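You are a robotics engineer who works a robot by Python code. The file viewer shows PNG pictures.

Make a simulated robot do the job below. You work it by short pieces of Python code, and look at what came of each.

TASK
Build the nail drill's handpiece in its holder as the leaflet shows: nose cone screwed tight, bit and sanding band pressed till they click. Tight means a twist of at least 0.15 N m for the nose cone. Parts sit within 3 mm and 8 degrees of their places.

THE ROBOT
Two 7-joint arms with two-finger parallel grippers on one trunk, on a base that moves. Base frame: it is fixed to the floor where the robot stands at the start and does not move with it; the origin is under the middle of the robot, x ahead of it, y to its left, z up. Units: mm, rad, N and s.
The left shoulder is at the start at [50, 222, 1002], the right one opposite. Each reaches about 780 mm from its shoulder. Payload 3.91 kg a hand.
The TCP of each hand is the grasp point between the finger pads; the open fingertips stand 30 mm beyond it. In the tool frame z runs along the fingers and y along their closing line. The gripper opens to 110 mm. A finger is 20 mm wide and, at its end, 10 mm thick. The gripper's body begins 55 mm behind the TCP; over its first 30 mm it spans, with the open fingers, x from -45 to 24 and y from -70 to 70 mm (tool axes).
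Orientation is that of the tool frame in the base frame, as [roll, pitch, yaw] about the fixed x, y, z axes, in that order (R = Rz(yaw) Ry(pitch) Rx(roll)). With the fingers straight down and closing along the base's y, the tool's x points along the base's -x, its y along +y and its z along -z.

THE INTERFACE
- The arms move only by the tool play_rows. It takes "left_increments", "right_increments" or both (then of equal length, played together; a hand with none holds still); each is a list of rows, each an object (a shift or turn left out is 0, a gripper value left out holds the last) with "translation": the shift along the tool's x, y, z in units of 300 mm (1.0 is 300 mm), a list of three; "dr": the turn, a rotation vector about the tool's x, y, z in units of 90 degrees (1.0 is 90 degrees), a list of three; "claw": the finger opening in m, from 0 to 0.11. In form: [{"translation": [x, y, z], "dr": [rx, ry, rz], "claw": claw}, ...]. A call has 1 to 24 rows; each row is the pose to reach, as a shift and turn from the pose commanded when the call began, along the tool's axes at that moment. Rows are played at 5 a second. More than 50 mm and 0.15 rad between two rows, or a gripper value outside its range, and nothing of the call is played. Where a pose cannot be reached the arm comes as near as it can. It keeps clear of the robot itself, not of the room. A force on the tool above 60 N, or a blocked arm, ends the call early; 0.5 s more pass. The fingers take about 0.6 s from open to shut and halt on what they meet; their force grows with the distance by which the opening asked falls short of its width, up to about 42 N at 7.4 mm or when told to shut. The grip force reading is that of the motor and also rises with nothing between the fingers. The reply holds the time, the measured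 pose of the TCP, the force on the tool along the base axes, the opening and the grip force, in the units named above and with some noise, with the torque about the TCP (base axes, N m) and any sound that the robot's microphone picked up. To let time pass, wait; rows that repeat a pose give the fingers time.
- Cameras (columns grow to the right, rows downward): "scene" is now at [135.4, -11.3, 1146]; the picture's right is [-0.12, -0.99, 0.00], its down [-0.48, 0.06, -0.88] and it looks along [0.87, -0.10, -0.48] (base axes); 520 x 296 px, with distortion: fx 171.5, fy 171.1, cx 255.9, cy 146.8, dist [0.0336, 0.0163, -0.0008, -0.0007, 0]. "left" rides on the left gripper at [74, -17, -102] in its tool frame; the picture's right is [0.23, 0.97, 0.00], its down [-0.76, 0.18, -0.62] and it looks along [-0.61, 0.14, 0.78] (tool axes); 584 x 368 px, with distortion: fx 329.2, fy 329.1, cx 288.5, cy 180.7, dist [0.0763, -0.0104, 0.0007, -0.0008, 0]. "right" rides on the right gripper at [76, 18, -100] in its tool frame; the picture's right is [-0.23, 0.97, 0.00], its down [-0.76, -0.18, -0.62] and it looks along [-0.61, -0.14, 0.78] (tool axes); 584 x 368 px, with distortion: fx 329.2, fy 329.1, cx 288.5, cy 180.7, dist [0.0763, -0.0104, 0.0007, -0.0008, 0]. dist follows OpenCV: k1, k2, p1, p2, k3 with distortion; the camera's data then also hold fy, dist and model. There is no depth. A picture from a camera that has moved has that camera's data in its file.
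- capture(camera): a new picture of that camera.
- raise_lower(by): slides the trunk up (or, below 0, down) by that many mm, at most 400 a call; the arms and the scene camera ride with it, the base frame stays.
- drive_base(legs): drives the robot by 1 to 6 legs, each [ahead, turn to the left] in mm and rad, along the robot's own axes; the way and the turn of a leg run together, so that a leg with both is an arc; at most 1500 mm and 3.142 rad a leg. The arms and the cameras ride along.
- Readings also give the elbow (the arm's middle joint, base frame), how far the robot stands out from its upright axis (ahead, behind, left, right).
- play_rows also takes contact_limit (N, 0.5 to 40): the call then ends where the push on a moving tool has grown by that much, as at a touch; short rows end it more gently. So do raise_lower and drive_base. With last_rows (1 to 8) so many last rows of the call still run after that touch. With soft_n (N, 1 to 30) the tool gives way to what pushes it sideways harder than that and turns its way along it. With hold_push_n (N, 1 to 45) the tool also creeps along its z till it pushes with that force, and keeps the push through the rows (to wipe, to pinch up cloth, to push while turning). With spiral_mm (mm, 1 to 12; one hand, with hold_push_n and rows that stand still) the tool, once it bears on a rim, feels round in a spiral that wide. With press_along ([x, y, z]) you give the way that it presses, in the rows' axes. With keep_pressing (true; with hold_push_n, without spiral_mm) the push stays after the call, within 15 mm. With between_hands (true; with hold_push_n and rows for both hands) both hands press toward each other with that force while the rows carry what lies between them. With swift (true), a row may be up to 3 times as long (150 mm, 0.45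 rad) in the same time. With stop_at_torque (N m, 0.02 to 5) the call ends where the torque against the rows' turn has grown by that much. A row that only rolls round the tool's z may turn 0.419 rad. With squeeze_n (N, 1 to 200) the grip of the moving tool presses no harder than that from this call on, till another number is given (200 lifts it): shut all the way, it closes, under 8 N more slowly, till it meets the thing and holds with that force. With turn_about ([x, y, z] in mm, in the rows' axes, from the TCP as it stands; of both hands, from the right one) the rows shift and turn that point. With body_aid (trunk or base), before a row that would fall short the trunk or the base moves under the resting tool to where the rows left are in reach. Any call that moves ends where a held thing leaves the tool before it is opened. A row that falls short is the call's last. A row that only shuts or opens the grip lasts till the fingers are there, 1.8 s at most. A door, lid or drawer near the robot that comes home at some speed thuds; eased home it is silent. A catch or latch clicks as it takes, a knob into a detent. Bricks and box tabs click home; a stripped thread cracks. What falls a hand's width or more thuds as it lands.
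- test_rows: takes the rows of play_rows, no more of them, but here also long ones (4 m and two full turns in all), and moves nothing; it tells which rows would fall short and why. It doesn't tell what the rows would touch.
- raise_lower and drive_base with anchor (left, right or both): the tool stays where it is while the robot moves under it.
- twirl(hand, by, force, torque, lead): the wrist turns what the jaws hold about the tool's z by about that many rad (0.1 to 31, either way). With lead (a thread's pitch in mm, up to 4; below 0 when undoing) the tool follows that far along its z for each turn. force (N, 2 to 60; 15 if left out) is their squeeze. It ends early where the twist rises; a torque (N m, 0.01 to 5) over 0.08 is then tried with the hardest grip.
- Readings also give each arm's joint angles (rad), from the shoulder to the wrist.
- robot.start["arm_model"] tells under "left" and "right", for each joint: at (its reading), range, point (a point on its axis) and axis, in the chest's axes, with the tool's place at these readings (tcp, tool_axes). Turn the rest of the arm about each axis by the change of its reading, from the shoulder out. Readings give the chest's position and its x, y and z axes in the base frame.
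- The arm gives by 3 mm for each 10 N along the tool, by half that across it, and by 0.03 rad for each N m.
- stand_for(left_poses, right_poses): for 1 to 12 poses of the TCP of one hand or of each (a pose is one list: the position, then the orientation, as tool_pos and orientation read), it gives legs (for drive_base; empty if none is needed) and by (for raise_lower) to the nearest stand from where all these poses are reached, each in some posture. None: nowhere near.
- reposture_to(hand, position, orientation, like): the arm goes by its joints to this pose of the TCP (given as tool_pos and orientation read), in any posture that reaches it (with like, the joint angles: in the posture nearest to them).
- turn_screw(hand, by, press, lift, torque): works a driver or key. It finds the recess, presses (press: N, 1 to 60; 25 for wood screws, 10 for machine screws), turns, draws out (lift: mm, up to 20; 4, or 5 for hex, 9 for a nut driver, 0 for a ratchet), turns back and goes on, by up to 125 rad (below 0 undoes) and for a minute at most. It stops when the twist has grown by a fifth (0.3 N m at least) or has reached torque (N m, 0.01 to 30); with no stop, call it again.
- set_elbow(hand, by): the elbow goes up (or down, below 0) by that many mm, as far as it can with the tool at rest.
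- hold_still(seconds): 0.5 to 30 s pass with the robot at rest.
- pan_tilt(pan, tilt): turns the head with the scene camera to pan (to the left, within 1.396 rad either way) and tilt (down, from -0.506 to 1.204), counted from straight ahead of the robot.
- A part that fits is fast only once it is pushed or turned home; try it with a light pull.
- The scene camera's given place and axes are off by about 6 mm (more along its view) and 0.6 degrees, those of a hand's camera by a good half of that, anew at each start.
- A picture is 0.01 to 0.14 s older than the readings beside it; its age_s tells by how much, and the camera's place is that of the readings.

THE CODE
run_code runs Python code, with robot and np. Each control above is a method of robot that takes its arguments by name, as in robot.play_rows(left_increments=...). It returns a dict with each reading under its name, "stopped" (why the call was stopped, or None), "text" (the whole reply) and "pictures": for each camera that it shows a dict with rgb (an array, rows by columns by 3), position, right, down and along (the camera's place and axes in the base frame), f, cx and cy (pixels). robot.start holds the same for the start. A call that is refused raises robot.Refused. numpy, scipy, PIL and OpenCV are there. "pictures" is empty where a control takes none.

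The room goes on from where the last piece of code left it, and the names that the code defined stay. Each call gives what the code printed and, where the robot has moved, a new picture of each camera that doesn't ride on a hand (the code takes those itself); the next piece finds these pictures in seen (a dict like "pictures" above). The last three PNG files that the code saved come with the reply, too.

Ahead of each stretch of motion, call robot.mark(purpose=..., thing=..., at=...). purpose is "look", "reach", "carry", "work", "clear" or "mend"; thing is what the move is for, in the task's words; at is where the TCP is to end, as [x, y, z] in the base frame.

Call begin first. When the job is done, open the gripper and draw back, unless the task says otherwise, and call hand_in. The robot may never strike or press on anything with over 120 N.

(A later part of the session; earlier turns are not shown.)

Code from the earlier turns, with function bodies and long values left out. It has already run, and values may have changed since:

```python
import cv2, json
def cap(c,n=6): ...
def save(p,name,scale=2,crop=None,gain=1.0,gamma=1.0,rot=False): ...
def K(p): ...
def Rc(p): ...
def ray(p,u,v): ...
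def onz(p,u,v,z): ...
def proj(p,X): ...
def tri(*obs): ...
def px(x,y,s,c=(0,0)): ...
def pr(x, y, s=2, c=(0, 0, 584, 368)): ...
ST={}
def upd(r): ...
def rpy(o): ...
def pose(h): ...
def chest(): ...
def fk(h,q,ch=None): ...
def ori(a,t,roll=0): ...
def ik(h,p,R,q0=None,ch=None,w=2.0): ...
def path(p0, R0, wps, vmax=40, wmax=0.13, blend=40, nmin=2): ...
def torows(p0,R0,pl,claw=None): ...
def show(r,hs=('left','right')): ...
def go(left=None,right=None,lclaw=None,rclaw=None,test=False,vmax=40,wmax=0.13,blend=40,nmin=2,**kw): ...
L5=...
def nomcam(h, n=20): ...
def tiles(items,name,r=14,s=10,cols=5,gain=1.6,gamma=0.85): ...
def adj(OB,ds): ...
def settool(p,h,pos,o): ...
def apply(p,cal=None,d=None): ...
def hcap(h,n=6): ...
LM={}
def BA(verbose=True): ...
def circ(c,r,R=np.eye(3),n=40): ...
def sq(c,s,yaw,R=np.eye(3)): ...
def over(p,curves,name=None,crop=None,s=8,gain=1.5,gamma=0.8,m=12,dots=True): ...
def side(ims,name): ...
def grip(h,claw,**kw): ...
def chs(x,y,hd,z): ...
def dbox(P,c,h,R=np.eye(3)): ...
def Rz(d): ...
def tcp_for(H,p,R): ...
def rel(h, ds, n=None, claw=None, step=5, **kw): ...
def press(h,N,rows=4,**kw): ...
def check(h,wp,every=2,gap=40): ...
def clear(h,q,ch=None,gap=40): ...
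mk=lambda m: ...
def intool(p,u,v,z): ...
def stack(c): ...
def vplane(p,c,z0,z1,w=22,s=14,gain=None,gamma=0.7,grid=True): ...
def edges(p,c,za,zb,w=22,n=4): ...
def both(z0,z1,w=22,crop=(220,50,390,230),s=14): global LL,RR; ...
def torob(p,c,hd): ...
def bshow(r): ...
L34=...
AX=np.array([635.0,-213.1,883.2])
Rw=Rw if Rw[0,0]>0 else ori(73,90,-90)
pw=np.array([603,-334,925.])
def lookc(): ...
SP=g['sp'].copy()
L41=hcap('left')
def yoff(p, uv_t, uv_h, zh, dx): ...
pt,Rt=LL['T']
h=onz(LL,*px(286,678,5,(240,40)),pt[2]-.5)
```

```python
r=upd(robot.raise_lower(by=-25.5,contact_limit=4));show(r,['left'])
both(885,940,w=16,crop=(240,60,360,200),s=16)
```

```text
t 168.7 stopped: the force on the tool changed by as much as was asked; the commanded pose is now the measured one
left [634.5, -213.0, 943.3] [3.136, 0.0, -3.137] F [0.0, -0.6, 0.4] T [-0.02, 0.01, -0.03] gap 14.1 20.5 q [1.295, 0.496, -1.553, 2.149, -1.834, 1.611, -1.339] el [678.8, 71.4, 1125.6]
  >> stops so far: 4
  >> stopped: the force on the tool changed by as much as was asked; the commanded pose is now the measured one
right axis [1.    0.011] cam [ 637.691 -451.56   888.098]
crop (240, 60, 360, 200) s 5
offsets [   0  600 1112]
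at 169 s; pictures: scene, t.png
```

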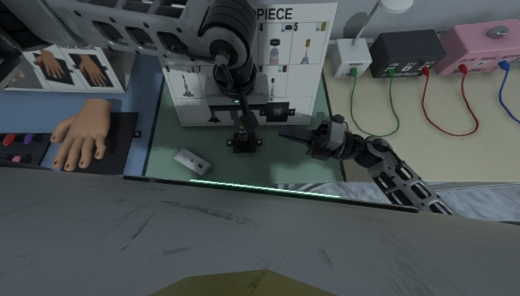

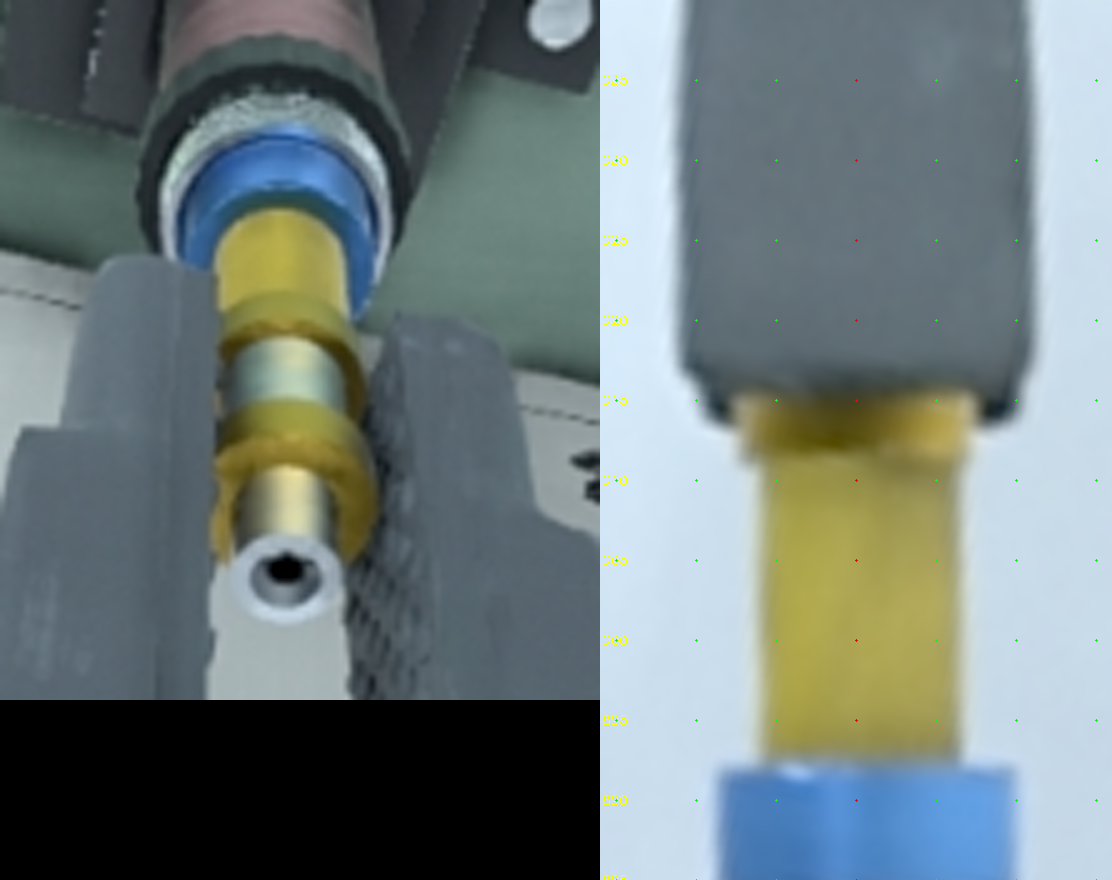

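```python
robot.mark(purpose='clear',thing='spindle',at=[634,-213,1010])
grip('left',48)
r=upd(robot.raise_lower(by=24));bshow(r)
BA(False);CN=LM['cone'].copy();print(CN)
side([vplane(L5,CN,775,852,w=20,s=11),vplane(L34,CN,755,872,w=20,s=7)],'l.png')
robot.mark(purpose='reach',thing='nose cone',at=[CN[0],CN[1],814])
p0,R0_=pose('left')
wp=[(p0+[0,0,70],R0_),([690,-260,1085],ori(15,0)),([770,-320,1100],ori(30,0))]
t=go(left=wp,test=True)
if 'every row' in t['text']:
    r=go(left=wp,vmax=35,blend=25)
    R13=hcap('right');side([vplane(R13,AX,855,950,w=20,s=11)],'t.png')
    if not r['stopped']:
        r=upd(robot.drive_base(legs=[[0,-1.24]],anchor='left'));bshow(r)
```

```text
t 169.2 stopped: None
left [634.4, -213.0, 943.3] [3.136, 0.0, -3.137] F [0.3, -0.7, 0.1] T [0.0, 0.0, 0.0] gap 48.2 0.0 q [1.295, 0.496, -1.553, 2.149, -1.836, 1.611, -1.339] el [678.8, 71.4, 1125.6]
  >> left_mean force: [0.29, 0.11, 0.36]
  >> right_mean force: [0.23, 0.27, -0.28]
  >> left joints allow a turn about the tool's z of: [1.571, -4.363]
  >> stops so far: 4
None [635.2, -212.6, 966.5] [603.4, -333.8, 927.4] ['time: 170.2', 'trunk travel left (down, up): [-468.0, 15.0]', 'robot x, y, heading: [320.5, -225.9, -0.151]', 'stands out: [379.0, 293.0, 401.0, 459.0]', 'chest position: [320.3, -222.7, 1225.7]', 'chest axes: [[0.9882, -0.1532, 0.0], [0.1532, 0.9882, 0.0], [0.0, 0.0, 1.0]]', 'head pan, tilt: [0.101, 1.201]', 'stops so far: 4']
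{'left': array([ 0.042, -2.436,  4.596,  0.554, -3.348,  3.436]), 'right': array([-7.836, -2.502, -0.572,  6.283,  1.192,  0.144])} sd [0.569 0.369 0.945 1.428 1.606 1.292 0.608 0.454 1.039 2.499 2.261 1.909] finger [-0.279  0.761 -0.472] cost 18.60863456168813
[]
[ 935.034 -355.827  846.388]
right axis [-0.981 -0.195] cam [ 831.059  167.617 1007.518]
right axis [ 0.957 -0.289] cam [ 910.925 -435.794  948.821]
offsets [  0 440 720]
9 every row is in reach
t 172.5 stopped: None
left [771.3, -321.0, 1100.8] [-3.138, -0.006, -2.618] F [0.2, 0.5, 0.6] T [0.0, -0.01, -0.03] gap 48.2 0.0 q [1.623, 0.113, -1.422, 1.342, -1.552, 1.728, -1.232] el [699.7, -44.2, 1243.7]
  >> left joints allow a turn about the tool's z of: [1.745, -4.189]
  >> stops so far: 4
right axis [1.    0.012] cam [ 637.883 -450.254  911.271]
offsets [  0 440]
None [774.0, -307.9, 1100.0] [315.4, -526.1, 926.8] ['time: 182.9', 'trunk travel left (down, up): [-467.0, 15.0]', 'robot x, y, heading: [322.3, -222.4, -1.366]', 'stands out: [379.0, 293.0, 540.0, 460.0]', 'chest position: [320.7, -223.2, 1225.5]', 'chest axes: [[0.2019, -0.9794, 0.0], [0.9794, 0.2019, 0.0], [0.0, 0.0, 1.0]]', 'head pan, tilt: [0.101, 1.201]', 'stops so far: 4']
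at 183 s; pictures: scene, l.png, t.png
```

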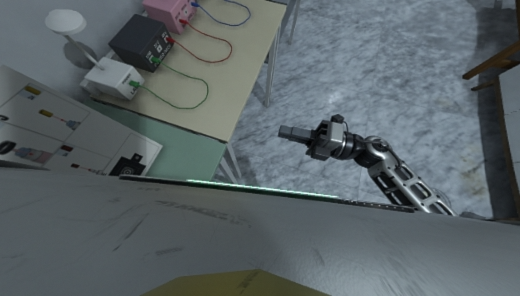

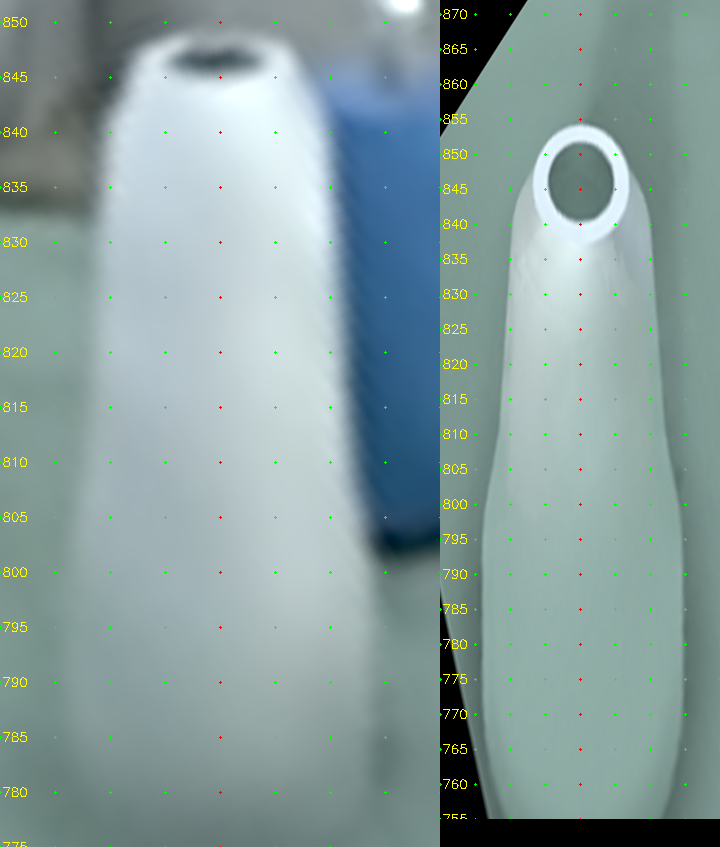

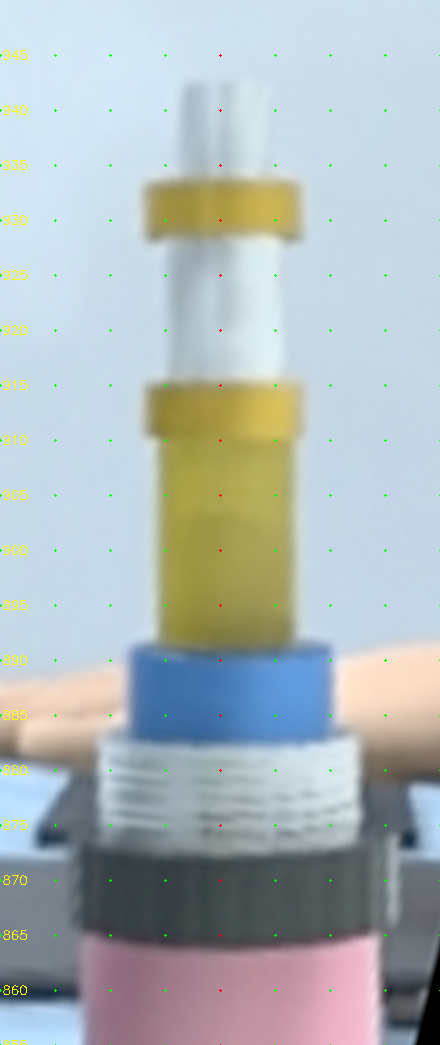

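```python
Rv=ori(70,0)
wp=[([870,-340,1110],ori(50,0)),([955,-355,1095],Rv),([958,-356,940],Rv),([CN[0],CN[1],893],Rv),([CN[0],CN[1],882],Rv)]
full=wp+[([CN[0],CN[1],816],Rv)]
mn=check('left',full,gap=48);t=go(left=full,test=True);print(mn)
if min(mn.values())>8 and 'every row' in t['text']:
    go(left=wp,vmax=30,blend=15)
    print(clear('left',ST['left_joint angles']))
    cnm=lambda c:[circ(c,4.8),circ(c,7),circ(c-[0,0,66.4],14),circ(c-[0,0,48],14)]
    L42=hcap('left');over(L42,cnm(CN),'l.png',crop=(150,0,450,200),s=4.5)
```

```text
[ 782. -311. 1101.] [ 1.59  2.16 -1.3   2.37 -1.37  1.77 -0.97] 0.0 [ 771.  -28. 1227.] {'leaf': 44, 'lamp': 221, 'box': 311, 'wall': 207}
[ 821. -324. 1105.] [ 1.57  2.09 -1.3   2.22 -1.41  1.78 -0.93] 0.0 [ 784.  -44. 1231.] {'leaf': 31, 'lamp': 203, 'box': 298, 'wall': 164}
[ 868. -338. 1107.] [ 1.54  2.01 -1.3   2.02 -1.45  1.78 -0.88] 0.0 [ 798.  -65. 1234.] {'leaf': 33, 'lamp': 192, 'box': 290, 'wall': 114}
[ 916. -348. 1102.] [ 1.52  1.93 -1.32  1.81 -1.5   1.76 -0.82] 0.0 [ 811.  -86. 1235.] {'leaf': 40, 'lamp': 185, 'box': 282, 'wall': 65}
[ 949. -354. 1079.] [ 1.49  1.88 -1.37  1.67 -1.53  1.69 -0.78] 0.0 [ 818.  -99. 1235.] {'leaf': 57, 'lamp': 176, 'box': 264, 'wall': 34}
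[ 956. -355. 1035.] [ 1.46  1.87 -1.5   1.65 -1.54  1.53 -0.78] 0.0 [ 819. -102. 1235.] {'leaf': 57, 'lamp': 138, 'box': 232, 'wall': 27}
[ 957. -356.  985.] [ 1.41  1.85 -1.63  1.63 -1.54  1.36 -0.78] 0.0 [ 822. -108. 1234.] {'leaf': 31, 'lamp': 102, 'box': 201, 'wall': 26}
[ 952. -356.  937.] [ 1.37  1.81 -1.75  1.61 -1.54  1.19 -0.76] 0.0 [ 826. -118. 1232.] {'leaf': 27, 'lamp': 83, 'box': 180, 'wall': 32}
[ 939. -356.  890.] [ 1.31  1.75 -1.86  1.6  -1.54  1.02 -0.72] 0.0 [ 831. -133. 1229.] {'leaf': 37, 'lamp': 83, 'box': 153, 'wall': 44}
[ 935. -356.  841.] [ 1.24  1.65 -1.97  1.52 -1.49  0.85 -0.71] 0.0 [ 839. -160. 1220.] {'leaf': 19, 'lamp': 83, 'box': 114, 'wall': 48}
[ 935. -356.  816.] [ 1.2   1.58 -2.01  1.46 -1.45  0.76 -0.73] 0.0 [ 842. -177. 1213.] {'leaf': 11, 'lamp': 88, 'box': 98, 'wall': 48}
15 every row is in reach
{'leaf': 11, 'lamp': 83, 'box': 98, 'wall': 26}
t 186.5 stopped: None
left [932.7, -356.1, 882.3] [-3.141, 0.0, -1.923] F [0.1, 0.0, 0.3] T [0.0, 0.02, 0.03] gap 48.2 0.0 q [1.162, 1.738, -1.765, 1.616, -1.52, 0.974, -0.7] el [833.5, -138.6, 1235.2]
  >> left joints allow a turn about the tool's z of: [2.269, -3.665]
  >> stops so far: 4
{'leaf': 31, 'lamp': 83, 'box': 146, 'wall': 51}
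crop (150, 0, 450, 200) s 4.5
at 186 s; pictures: scene, l.png
```

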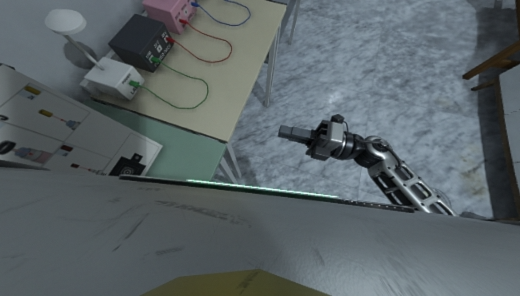

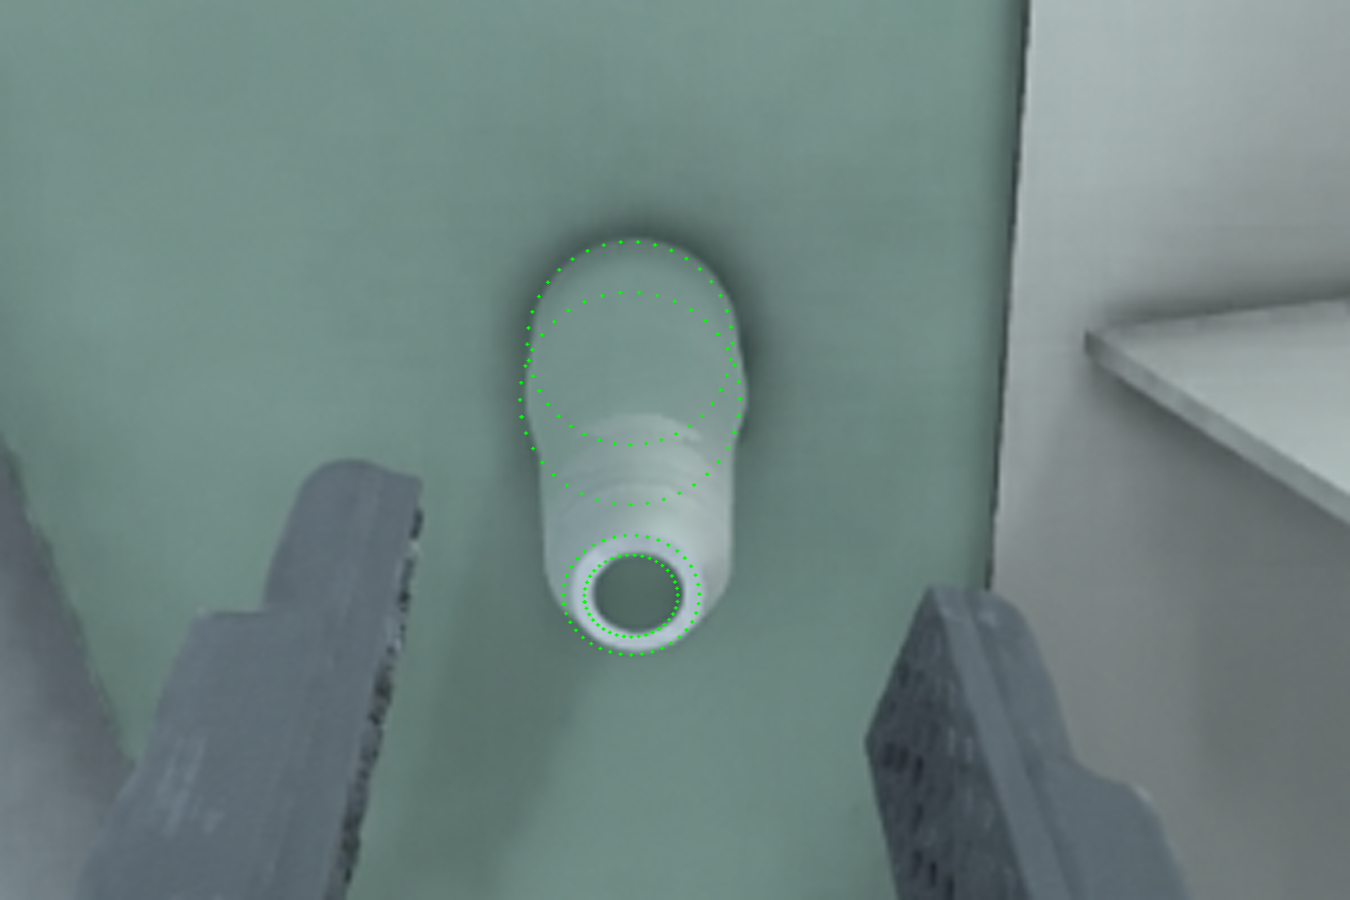

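```python
c=onz(L42,*px(637,593,4.5,(150,0)),846.4);pt,Rt=L42['T'];print(c,pt)
d=np.array([c[0],c[1],817])-pt
r=rel('left',[d*[.5,.5,.12],d*[1,1,.33],d*[1,1,.55],d*[1,1,.75],d*[1,1,.9],d],n=1)
print(clear('left',ST['left_joint angles']))
L43=hcap('left');pt,Rt=L43['T'];over(L43,cnm(np.array([pt[0],pt[1],846.4])),'l.png',crop=(170,60,430,280),s=4.5)
```

```text
[ 934.331 -356.134  846.4  ] [ 932.301 -356.585  882.153]
t 188.2 stopped: None
left [935.2, -357.8, 817.5] [3.14, 0.002, -1.923] F [-0.1, -1.1, -0.3] T [0.0, 0.01, -0.01] gap 48.2 0.0 q [1.059, 1.585, -1.869, 1.461, -1.445, 0.77, -0.735] el [842.1, -175.4, 1213.5]
  >> left joints allow a turn about the tool's z of: [2.269, -3.665]
  >> stops so far: 4
{'leaf': 12, 'lamp': 86, 'box': 98, 'wall': 48}
crop (170, 60, 430, 280) s 4.5
at 188 s; pictures: scene, l.png
```

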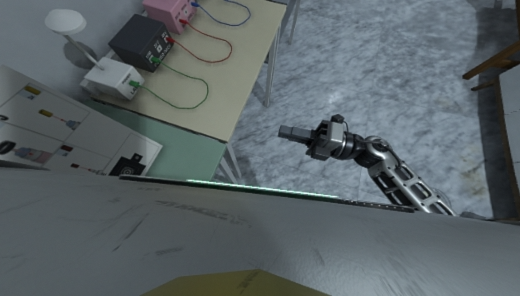

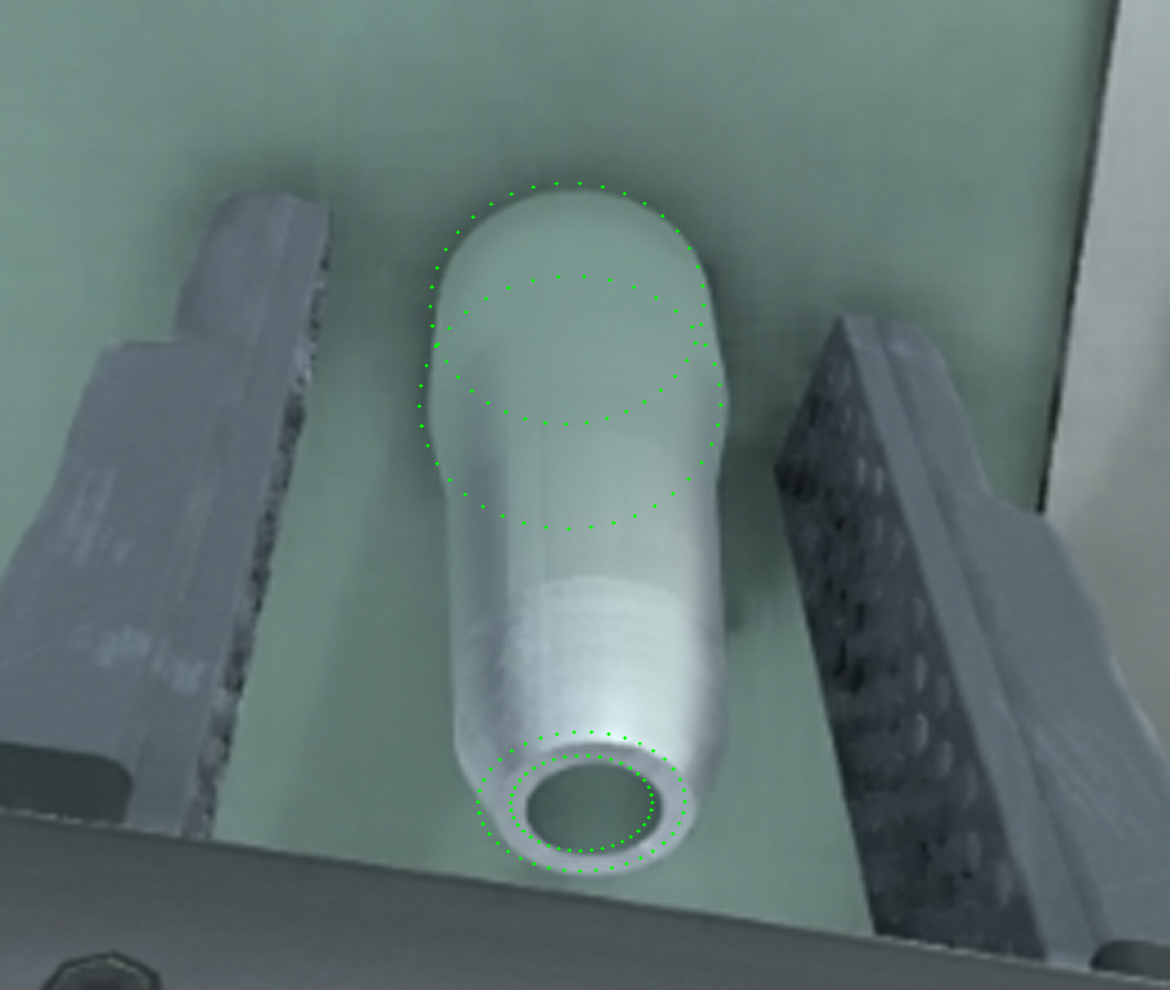

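```python
grip('left',0,squeeze_n=25)
L44=hcap('left');pt,Rt=L44['T'];i1=over(L44,cnm(np.array([pt[0],pt[1],846.4])),crop=(220,80,380,280),s=4.5)
robot.mark(purpose='carry',thing='nose cone',at=[635,-213,918])
if 25<ST['left_finger_gap']<29:
    p0,R0_=pose('left')
    wp=[(p0+[2,0,30],Rv),([956,-357,900],Rv),([956,-355,1112],Rv),([870,-340,1122],ori(50,0)),([775,-318,1105],ori(25,0))]
    r=go(left=wp,vmax=33,blend=22)
    if not r['stopped']:
        r=upd(robot.drive_base(legs=[[0,1.21]],anchor='left'));bshow(r)
L45=hcap('left');pt,Rt=L45['T'];i2=over(L45,cnm(pt+[0,0,29]),crop=(220,80,380,280),s=4.5)
side([i1,i2],'t.png')
```

```text
t 189.3 stopped: None
left [935.2, -357.7, 817.2] [3.14, 0.002, -1.923] F [-0.4, -0.5, 0.0] T [0.02, 0.0, 0.0] gap 27.4 25.0 q [1.058, 1.585, -1.869, 1.461, -1.445, 0.768, -0.735] el [844.0, -178.3, 1213.1]
  >> left_mean force: [-0.11, 0.15, -0.01]
  >> right_mean force: [0.06, -0.11, -0.02]
  >> left joints allow a turn about the tool's z of: [2.269, -3.665]
  >> stops so far: 4
crop (220, 80, 380, 280) s 4.5
t 193.3 stopped: None
left [775.9, -314.2, 1102.3] [-3.14, -0.003, -2.702] F [0.2, 0.5, 0.2] T [0.02, 0.0, 0.04] gap 27.3 24.6 q [1.475, 2.164, -1.222, 2.388, -1.333, 1.709, -1.084] el [771.5, -28.5, 1248.5]
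  >> left joints allow a turn about the tool's z of: [1.92, -4.189]
  >> stops so far: 4
None [772.4, -328.4, 1102.8] [599.0, -343.1, 926.2] ['time: 203.4', 'trunk travel left (down, up): [-468.0, 15.0]', 'robot x, y, heading: [320.8, -223.7, -0.182]', 'stands out: [515.0, 293.0, 301.0, 461.0]', 'chest position: [320.5, -222.8, 1225.5]', 'chest axes: [[0.983, -0.1835, 0.0], [0.1835, 0.983, 0.0], [0.0, 0.0, 1.0]]', 'head pan, tilt: [0.101, 1.201]', 'stops so far: 4']
crop (220, 80, 380, 280) s 4.5
offsets [   0  720 1440]
at 203 s; pictures: scene, t.png
```

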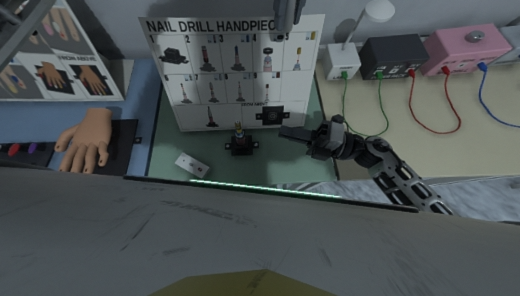

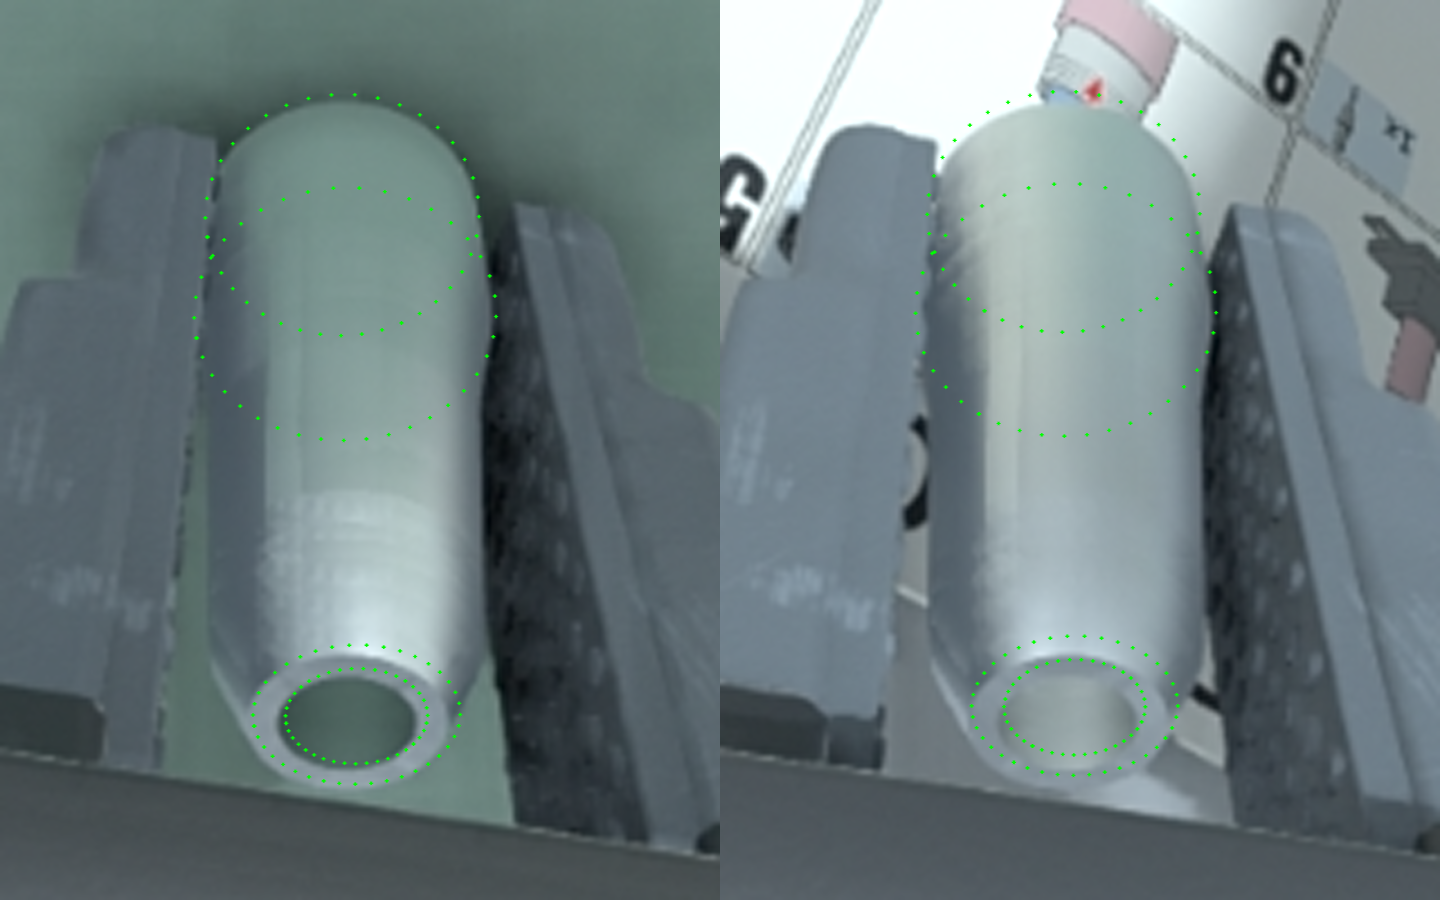

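```python
Ri=ori(0,0);pi_=np.array([634.6,-213,987.])
wl=[([660,-230,1050],Ri),(pi_+[0,0,22],Ri),(pi_,Ri)];wr=[(pw+[2,0,42],Rw)]
t=go(left=wl,right=wr,test=True)
def lookn(zr=(865,990)):
    global LL,RR
    LL=hcap('left');RR=hcap('right');pt,Rt=LL['T'];c=pt+Rt@np.array([-.6,0,37.2]);print(c)
    a=over(LL,[circ(c,14),circ([c[0],c[1],874],14.7),circ([c[0],c[1],866],14.7),circ([c[0],c[1],883],11.9),circ([c[0],c[1],891],9.5),circ([c[0],c[1],910],6.4)],crop=(245,20,345,150),s=8)
    side([a,vplane(RR,AX,*zr,20,8.3)],'t.png')
    for z in((877,882),(885,890),(c[2]+1,c[2]+5)): print(z,edges(RR,AX,*z,w=18,n=2))
if 'every row' in t['text']:
    go(left=wl,right=wr,vmax=30,blend=12)
    lookn()
```

```text
8 every row is in reach
t 205.8 stopped: None
left [635.5, -213.2, 987.1] [-3.141, -0.002, -3.141] F [0.1, -0.2, 0.4] T [0.0, 0.03, 0.02] gap 27.3 25.2 q [1.33, 0.541, -1.517, 2.194, -1.78, 1.632, -1.312] el [688.7, 71.3, 1162.8]
right [606.3, -334.2, 966.7] [-1.571, 0.001, -0.296] F [-0.2, 1.2, -0.3] T [0.01, 0.02, -0.01] gap 9.2 0.1 q [-0.136, 0.667, -0.433, 2.016, -1.042, 0.86, -0.009] el [280.4, -623.0, 987.9]
  >> left joints allow a turn about the tool's z of: [1.745, -4.363]
  >> right joints allow a turn about the tool's z of: [4.538, -3.142]
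  >> stops so far: 4
[ 635.779 -212.977  949.824]
crop (245, 20, 345, 150) s 8
right axis [1.    0.026] cam [ 641.197 -450.34   951.273]
offsets [   0  800 1132]
(877, 882) [(12.95, 6.4), (15.65, 12.0)]
(885, 890) [(10.95, 7.7), (17.55, 5.4)]
(np.float64(950.8235828430873), np.float64(954.8235828430873)) [(-11.45, 2.7), (5.15, 1.1)]
at 206 s; pictures: scene, t.png
```

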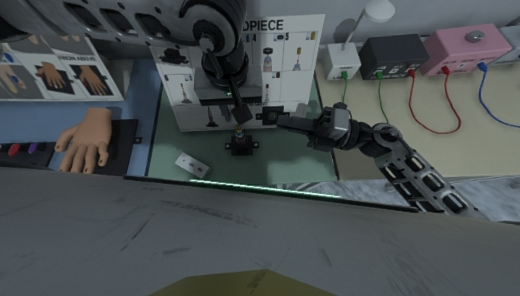

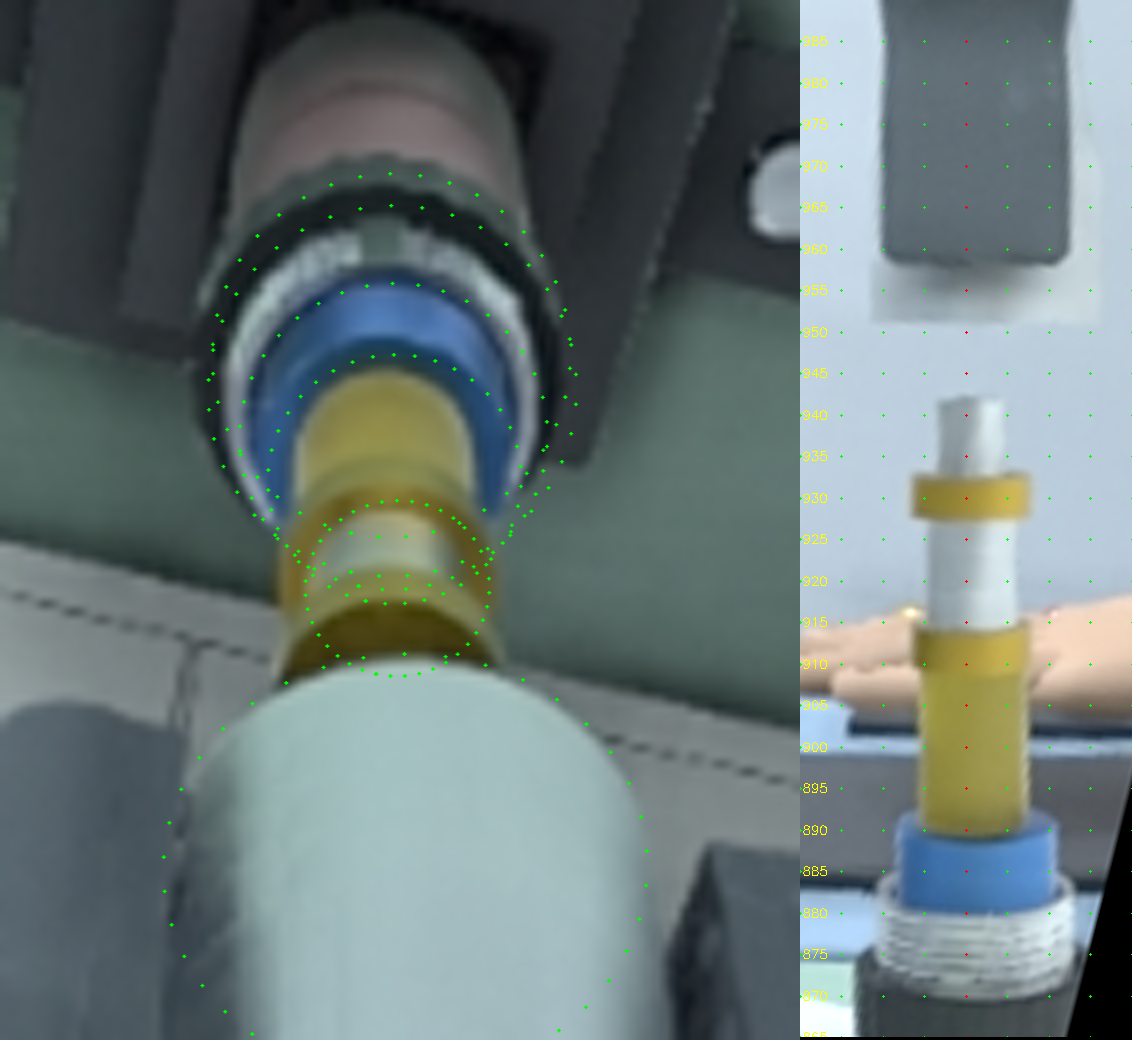

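```python
rel('left',[[-1.4,-1.3,0]]);lookn()
```

```text
t 206.3 stopped: None
left [633.9, -213.0, 988.8] [-3.141, -0.002, -3.141] F [0.9, 0.2, 0.1] T [-0.01, -0.01, 0.0] gap 27.3 24.7 q [1.33, 0.532, -1.517, 2.192, -1.78, 1.634, -1.307] el [690.0, 71.2, 1163.5]
  >> left joints allow a turn about the tool's z of: [1.745, -4.363]
  >> stops so far: 4
[ 634.75  -213.421  950.855]
crop (245, 20, 345, 150) s 8
right axis [1.    0.026] cam [ 641.079 -450.459  951.125]
offsets [   0  800 1132]
(877, 882) [(12.95, 6.0), (15.85, 11.5)]
(885, 890) [(11.05, 7.5), (17.65, 4.3)]
(np.float64(951.8547361413132), np.float64(955.8547361413132)) [(-12.55, 1.9), (6.25, 1.2)]
at 206 s; pictures: scene, t.png
```

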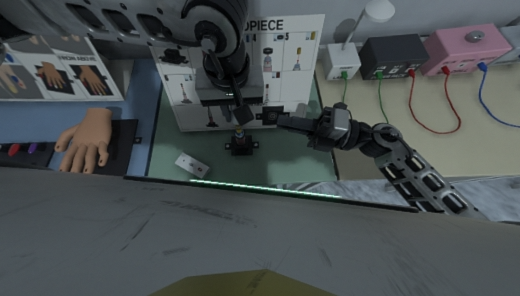

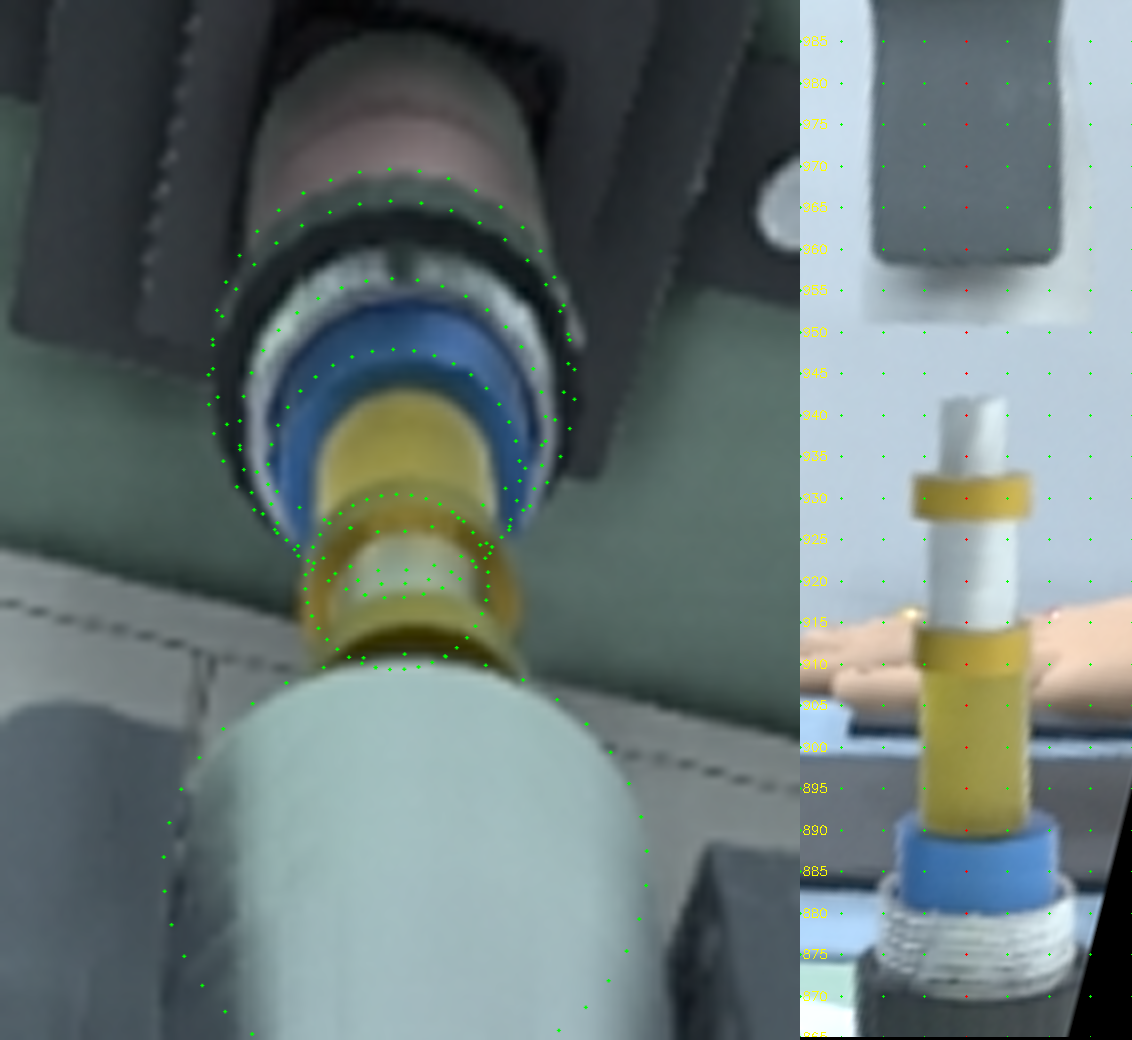

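```python
r=upd(robot.raise_lower(by=-77,contact_limit=3));show(r,['left'])
both(855,965,w=20,crop=(220,60,380,270),s=9.5)
```

```text
t 211.0 stopped: the force on the tool changed by as much as was asked; the commanded pose is now the measured one
left [633.6, -213.7, 918.7] [-3.141, -0.002, -3.141] F [-0.1, 0.4, 1.2] T [0.02, -0.03, 0.01] gap 27.3 25.0 q [1.332, 0.532, -1.52, 2.192, -1.78, 1.63, -1.306] el [693.2, 70.4, 1096.9]
  >> stops so far: 4
  >> stopped: the force on the tool changed by as much as was asked; the commanded pose is now the measured one
right axis [1.    0.023] cam [ 640.463 -450.082  883.246]
crop (220, 60, 380, 270) s 5
offsets [   0  800 1180]
at 211 s; pictures: scene, t.png
```

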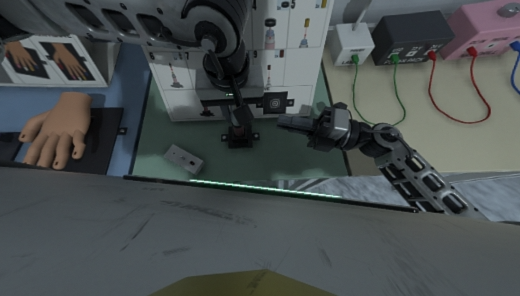

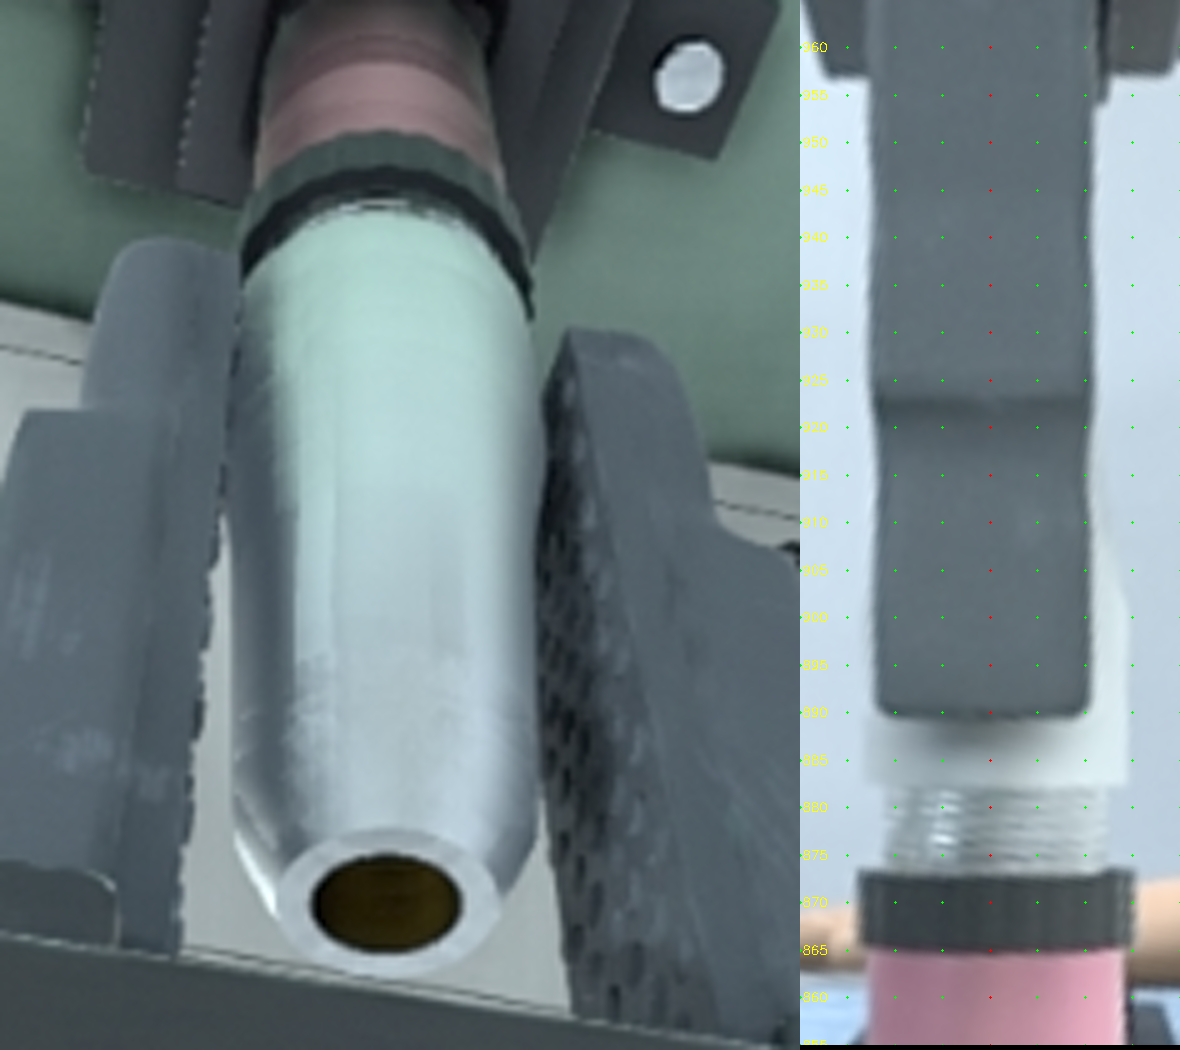

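```python
def zprof(p,u0,u1,z0,z1,n=3):
    im,U,Z,e=vplane(p,AX,z0,z1,20,10,grid=False);pf=im[:,(U>u0)&(U<u1)].mean(1)
    g=np.linalg.norm(np.gradient(cv2.GaussianBlur(pf,(1,0),sigmaX=.01,sigmaY=2),axis=0),axis=1)
    from scipy.signal import find_peaks
    i,_=find_peaks(g,distance=8);i=sorted(i[np.argsort(-g[i])[:n]]);return [(round(float(Z[k]),2),round(float(g[k]),1)) for k in i]
RA=RR
robot.mark(purpose='work',thing='nose cone',at=[634,-213.5,910])
rows=[{'dr':[0,0,a/(np.pi/2)]} for a in(0,.1,.3,.55,.8,1.05,1.3,1.5,1.57)]
r=upd(robot.play_rows(left_increments=rows,hold_push_n=4,stop_at_torque=0.15));show(r,['left'])
RR=hcap('right');side([vplane(RA,AX,855,955,20,10),vplane(RR,AX,855,955,28,10)],'t.png')
```

```text
t 213.2 stopped: None
left [634.3, -211.8, 914.3] [-3.14, -0.002, 1.574] F [0.2, 1.7, 6.0] T [-0.02, 0.07, 0.01] gap 27.3 24.6 q [1.414, 0.532, -1.618, 2.185, -1.751, 1.548, -2.868] el [697.3, 65.9, 1113.2]
  >> left joints allow a turn about the tool's z of: [0.175, -5.934]
  >> stops so far: 4
right axis [1.    0.023] cam [ 640.463 -450.082  883.246]
right axis [1.    0.023] cam [ 640.392 -449.999  882.894]
offsets [  0 400 960]
at 213 s; pictures: scene, t.png
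```

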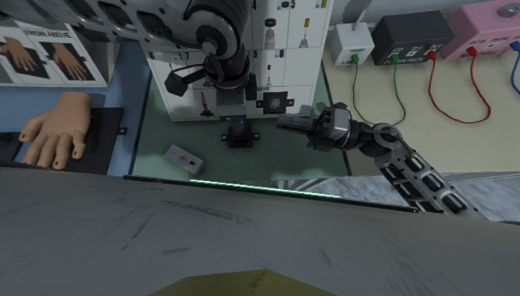

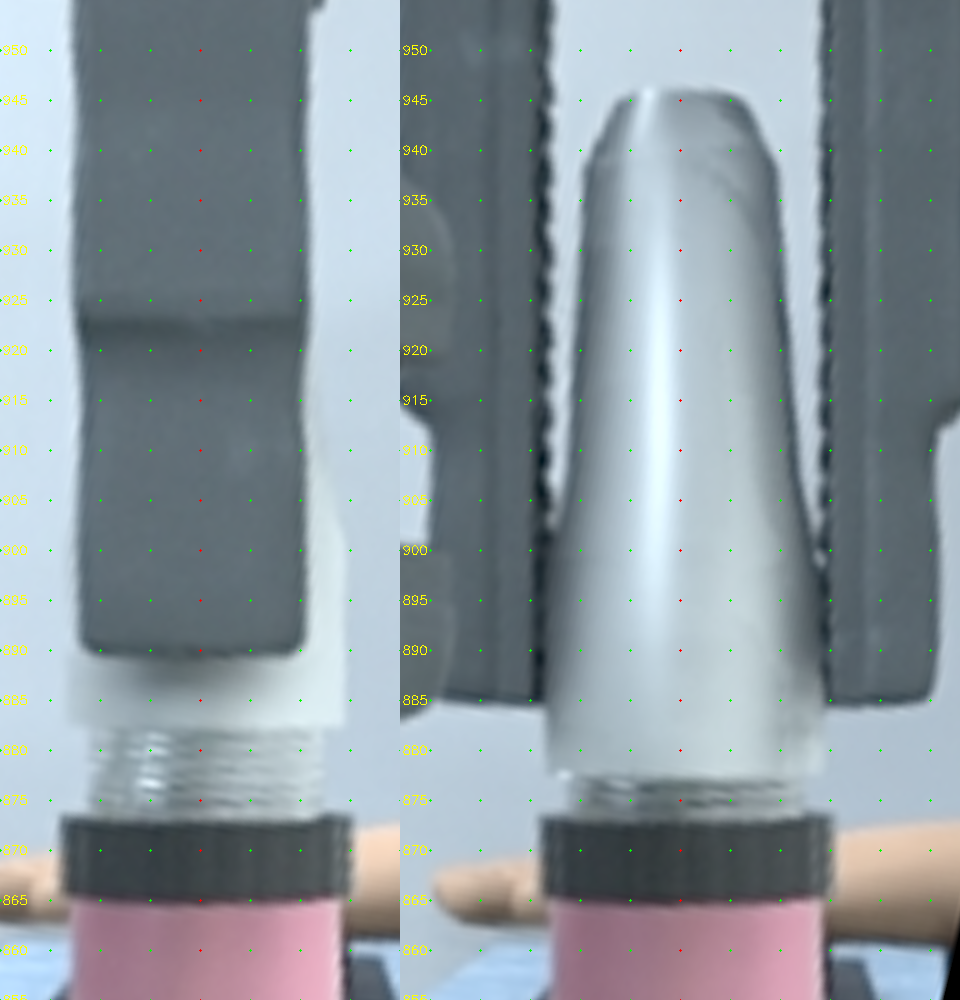

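```python
RA=RR
r=upd(robot.twirl(hand='left',by=6.3,force=20,torque=0.25,lead=1.5));show(r,['left'])
RR=hcap('right');side([vplane(RA,AX,855,955,28,10),vplane(RR,AX,855,955,32,10)],'t.png')
```

```text
t 234.3 stopped: None
left [636.6, -213.4, 912.8] [-3.137, -0.007, -1.596] F [-0.1, -0.2, -1.1] T [-0.01, -0.02, -0.03] gap 42.2 0.1 q [1.175, 0.524, -1.389, 2.192, -1.873, 1.744, 0.197] el [676.4, 68.2, 1055.8]
  >> left_mean force: [-0.07, 0.11, -0.2]
  >> right_mean force: [0.17, 0.12, 0.11]
  >> stops so far: 4
  >> fingers rolled: 6.301
  >> strokes: 4
right axis [1.    0.023] cam [ 640.392 -449.999  882.894]
right axis [1.    0.023] cam [ 640.533 -450.098  882.79 ]
offsets [   0  560 1200]
at 234 s; pictures: scene, t.png
```

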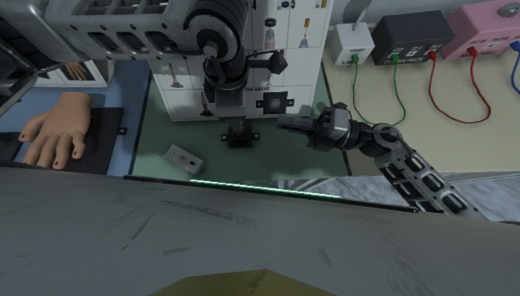

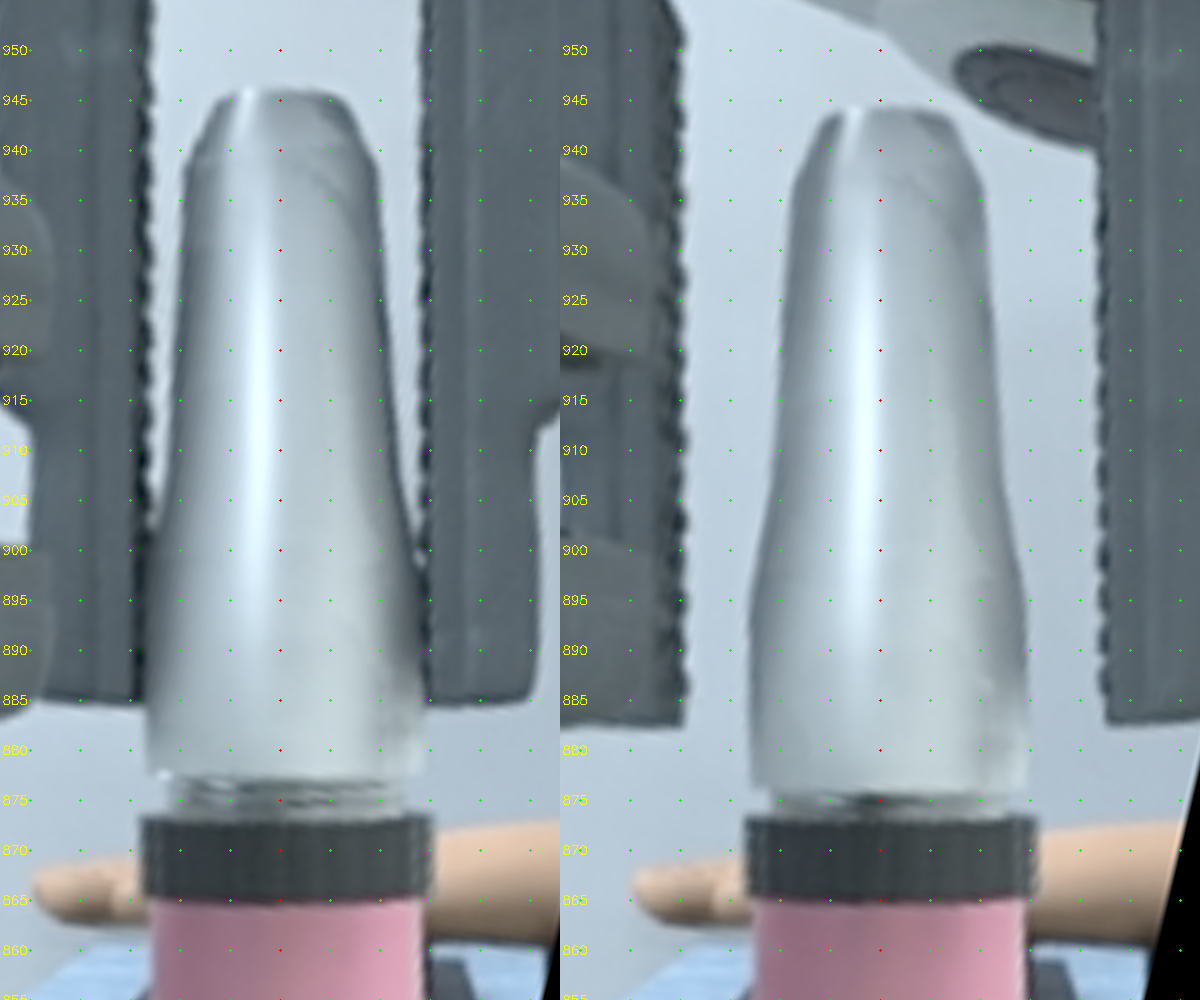

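```python
RA=RR
r=upd(robot.twirl(hand='left',by=16,force=20,torque=0.25,lead=1.5));show(r,['left'])
RR=hcap('right');side([vplane(RA,AX,855,955,28,10),vplane(RR,AX,855,955,32,10)],'t.png')
LL=hcap('left');save(LL,'l.png',4,(150,0,450,290),gain=1.4)
```

```text
t 269.8 stopped: the twist at the wrist rose to the torque asked for
left [635.4, -212.2, 910.0] [-3.132, 0.001, -1.784] F [0.5, -0.7, -0.3] T [-0.03, 0.01, -0.01] gap 41.9 0.1 q [1.168, 0.52, -1.391, 2.192, -1.883, 1.749, 0.01] el [681.7, 69.6, 1055.8]
  >> left_mean force: [-0.59, 0.03, 0.37]
  >> right_mean force: [-0.31, 0.43, -0.25]
  >> stops so far: 4
  >> fingers rolled: 12.584
  >> strokes: 7
  >> stopped: the twist at the wrist rose to the torque asked for
right axis [1.    0.023] cam [ 640.533 -450.098  882.79 ]
right axis [1.    0.023] cam [ 640.531 -450.099  882.791]
offsets [   0  560 1200]
at 270 s; pictures: scene, t.png, l.png
```

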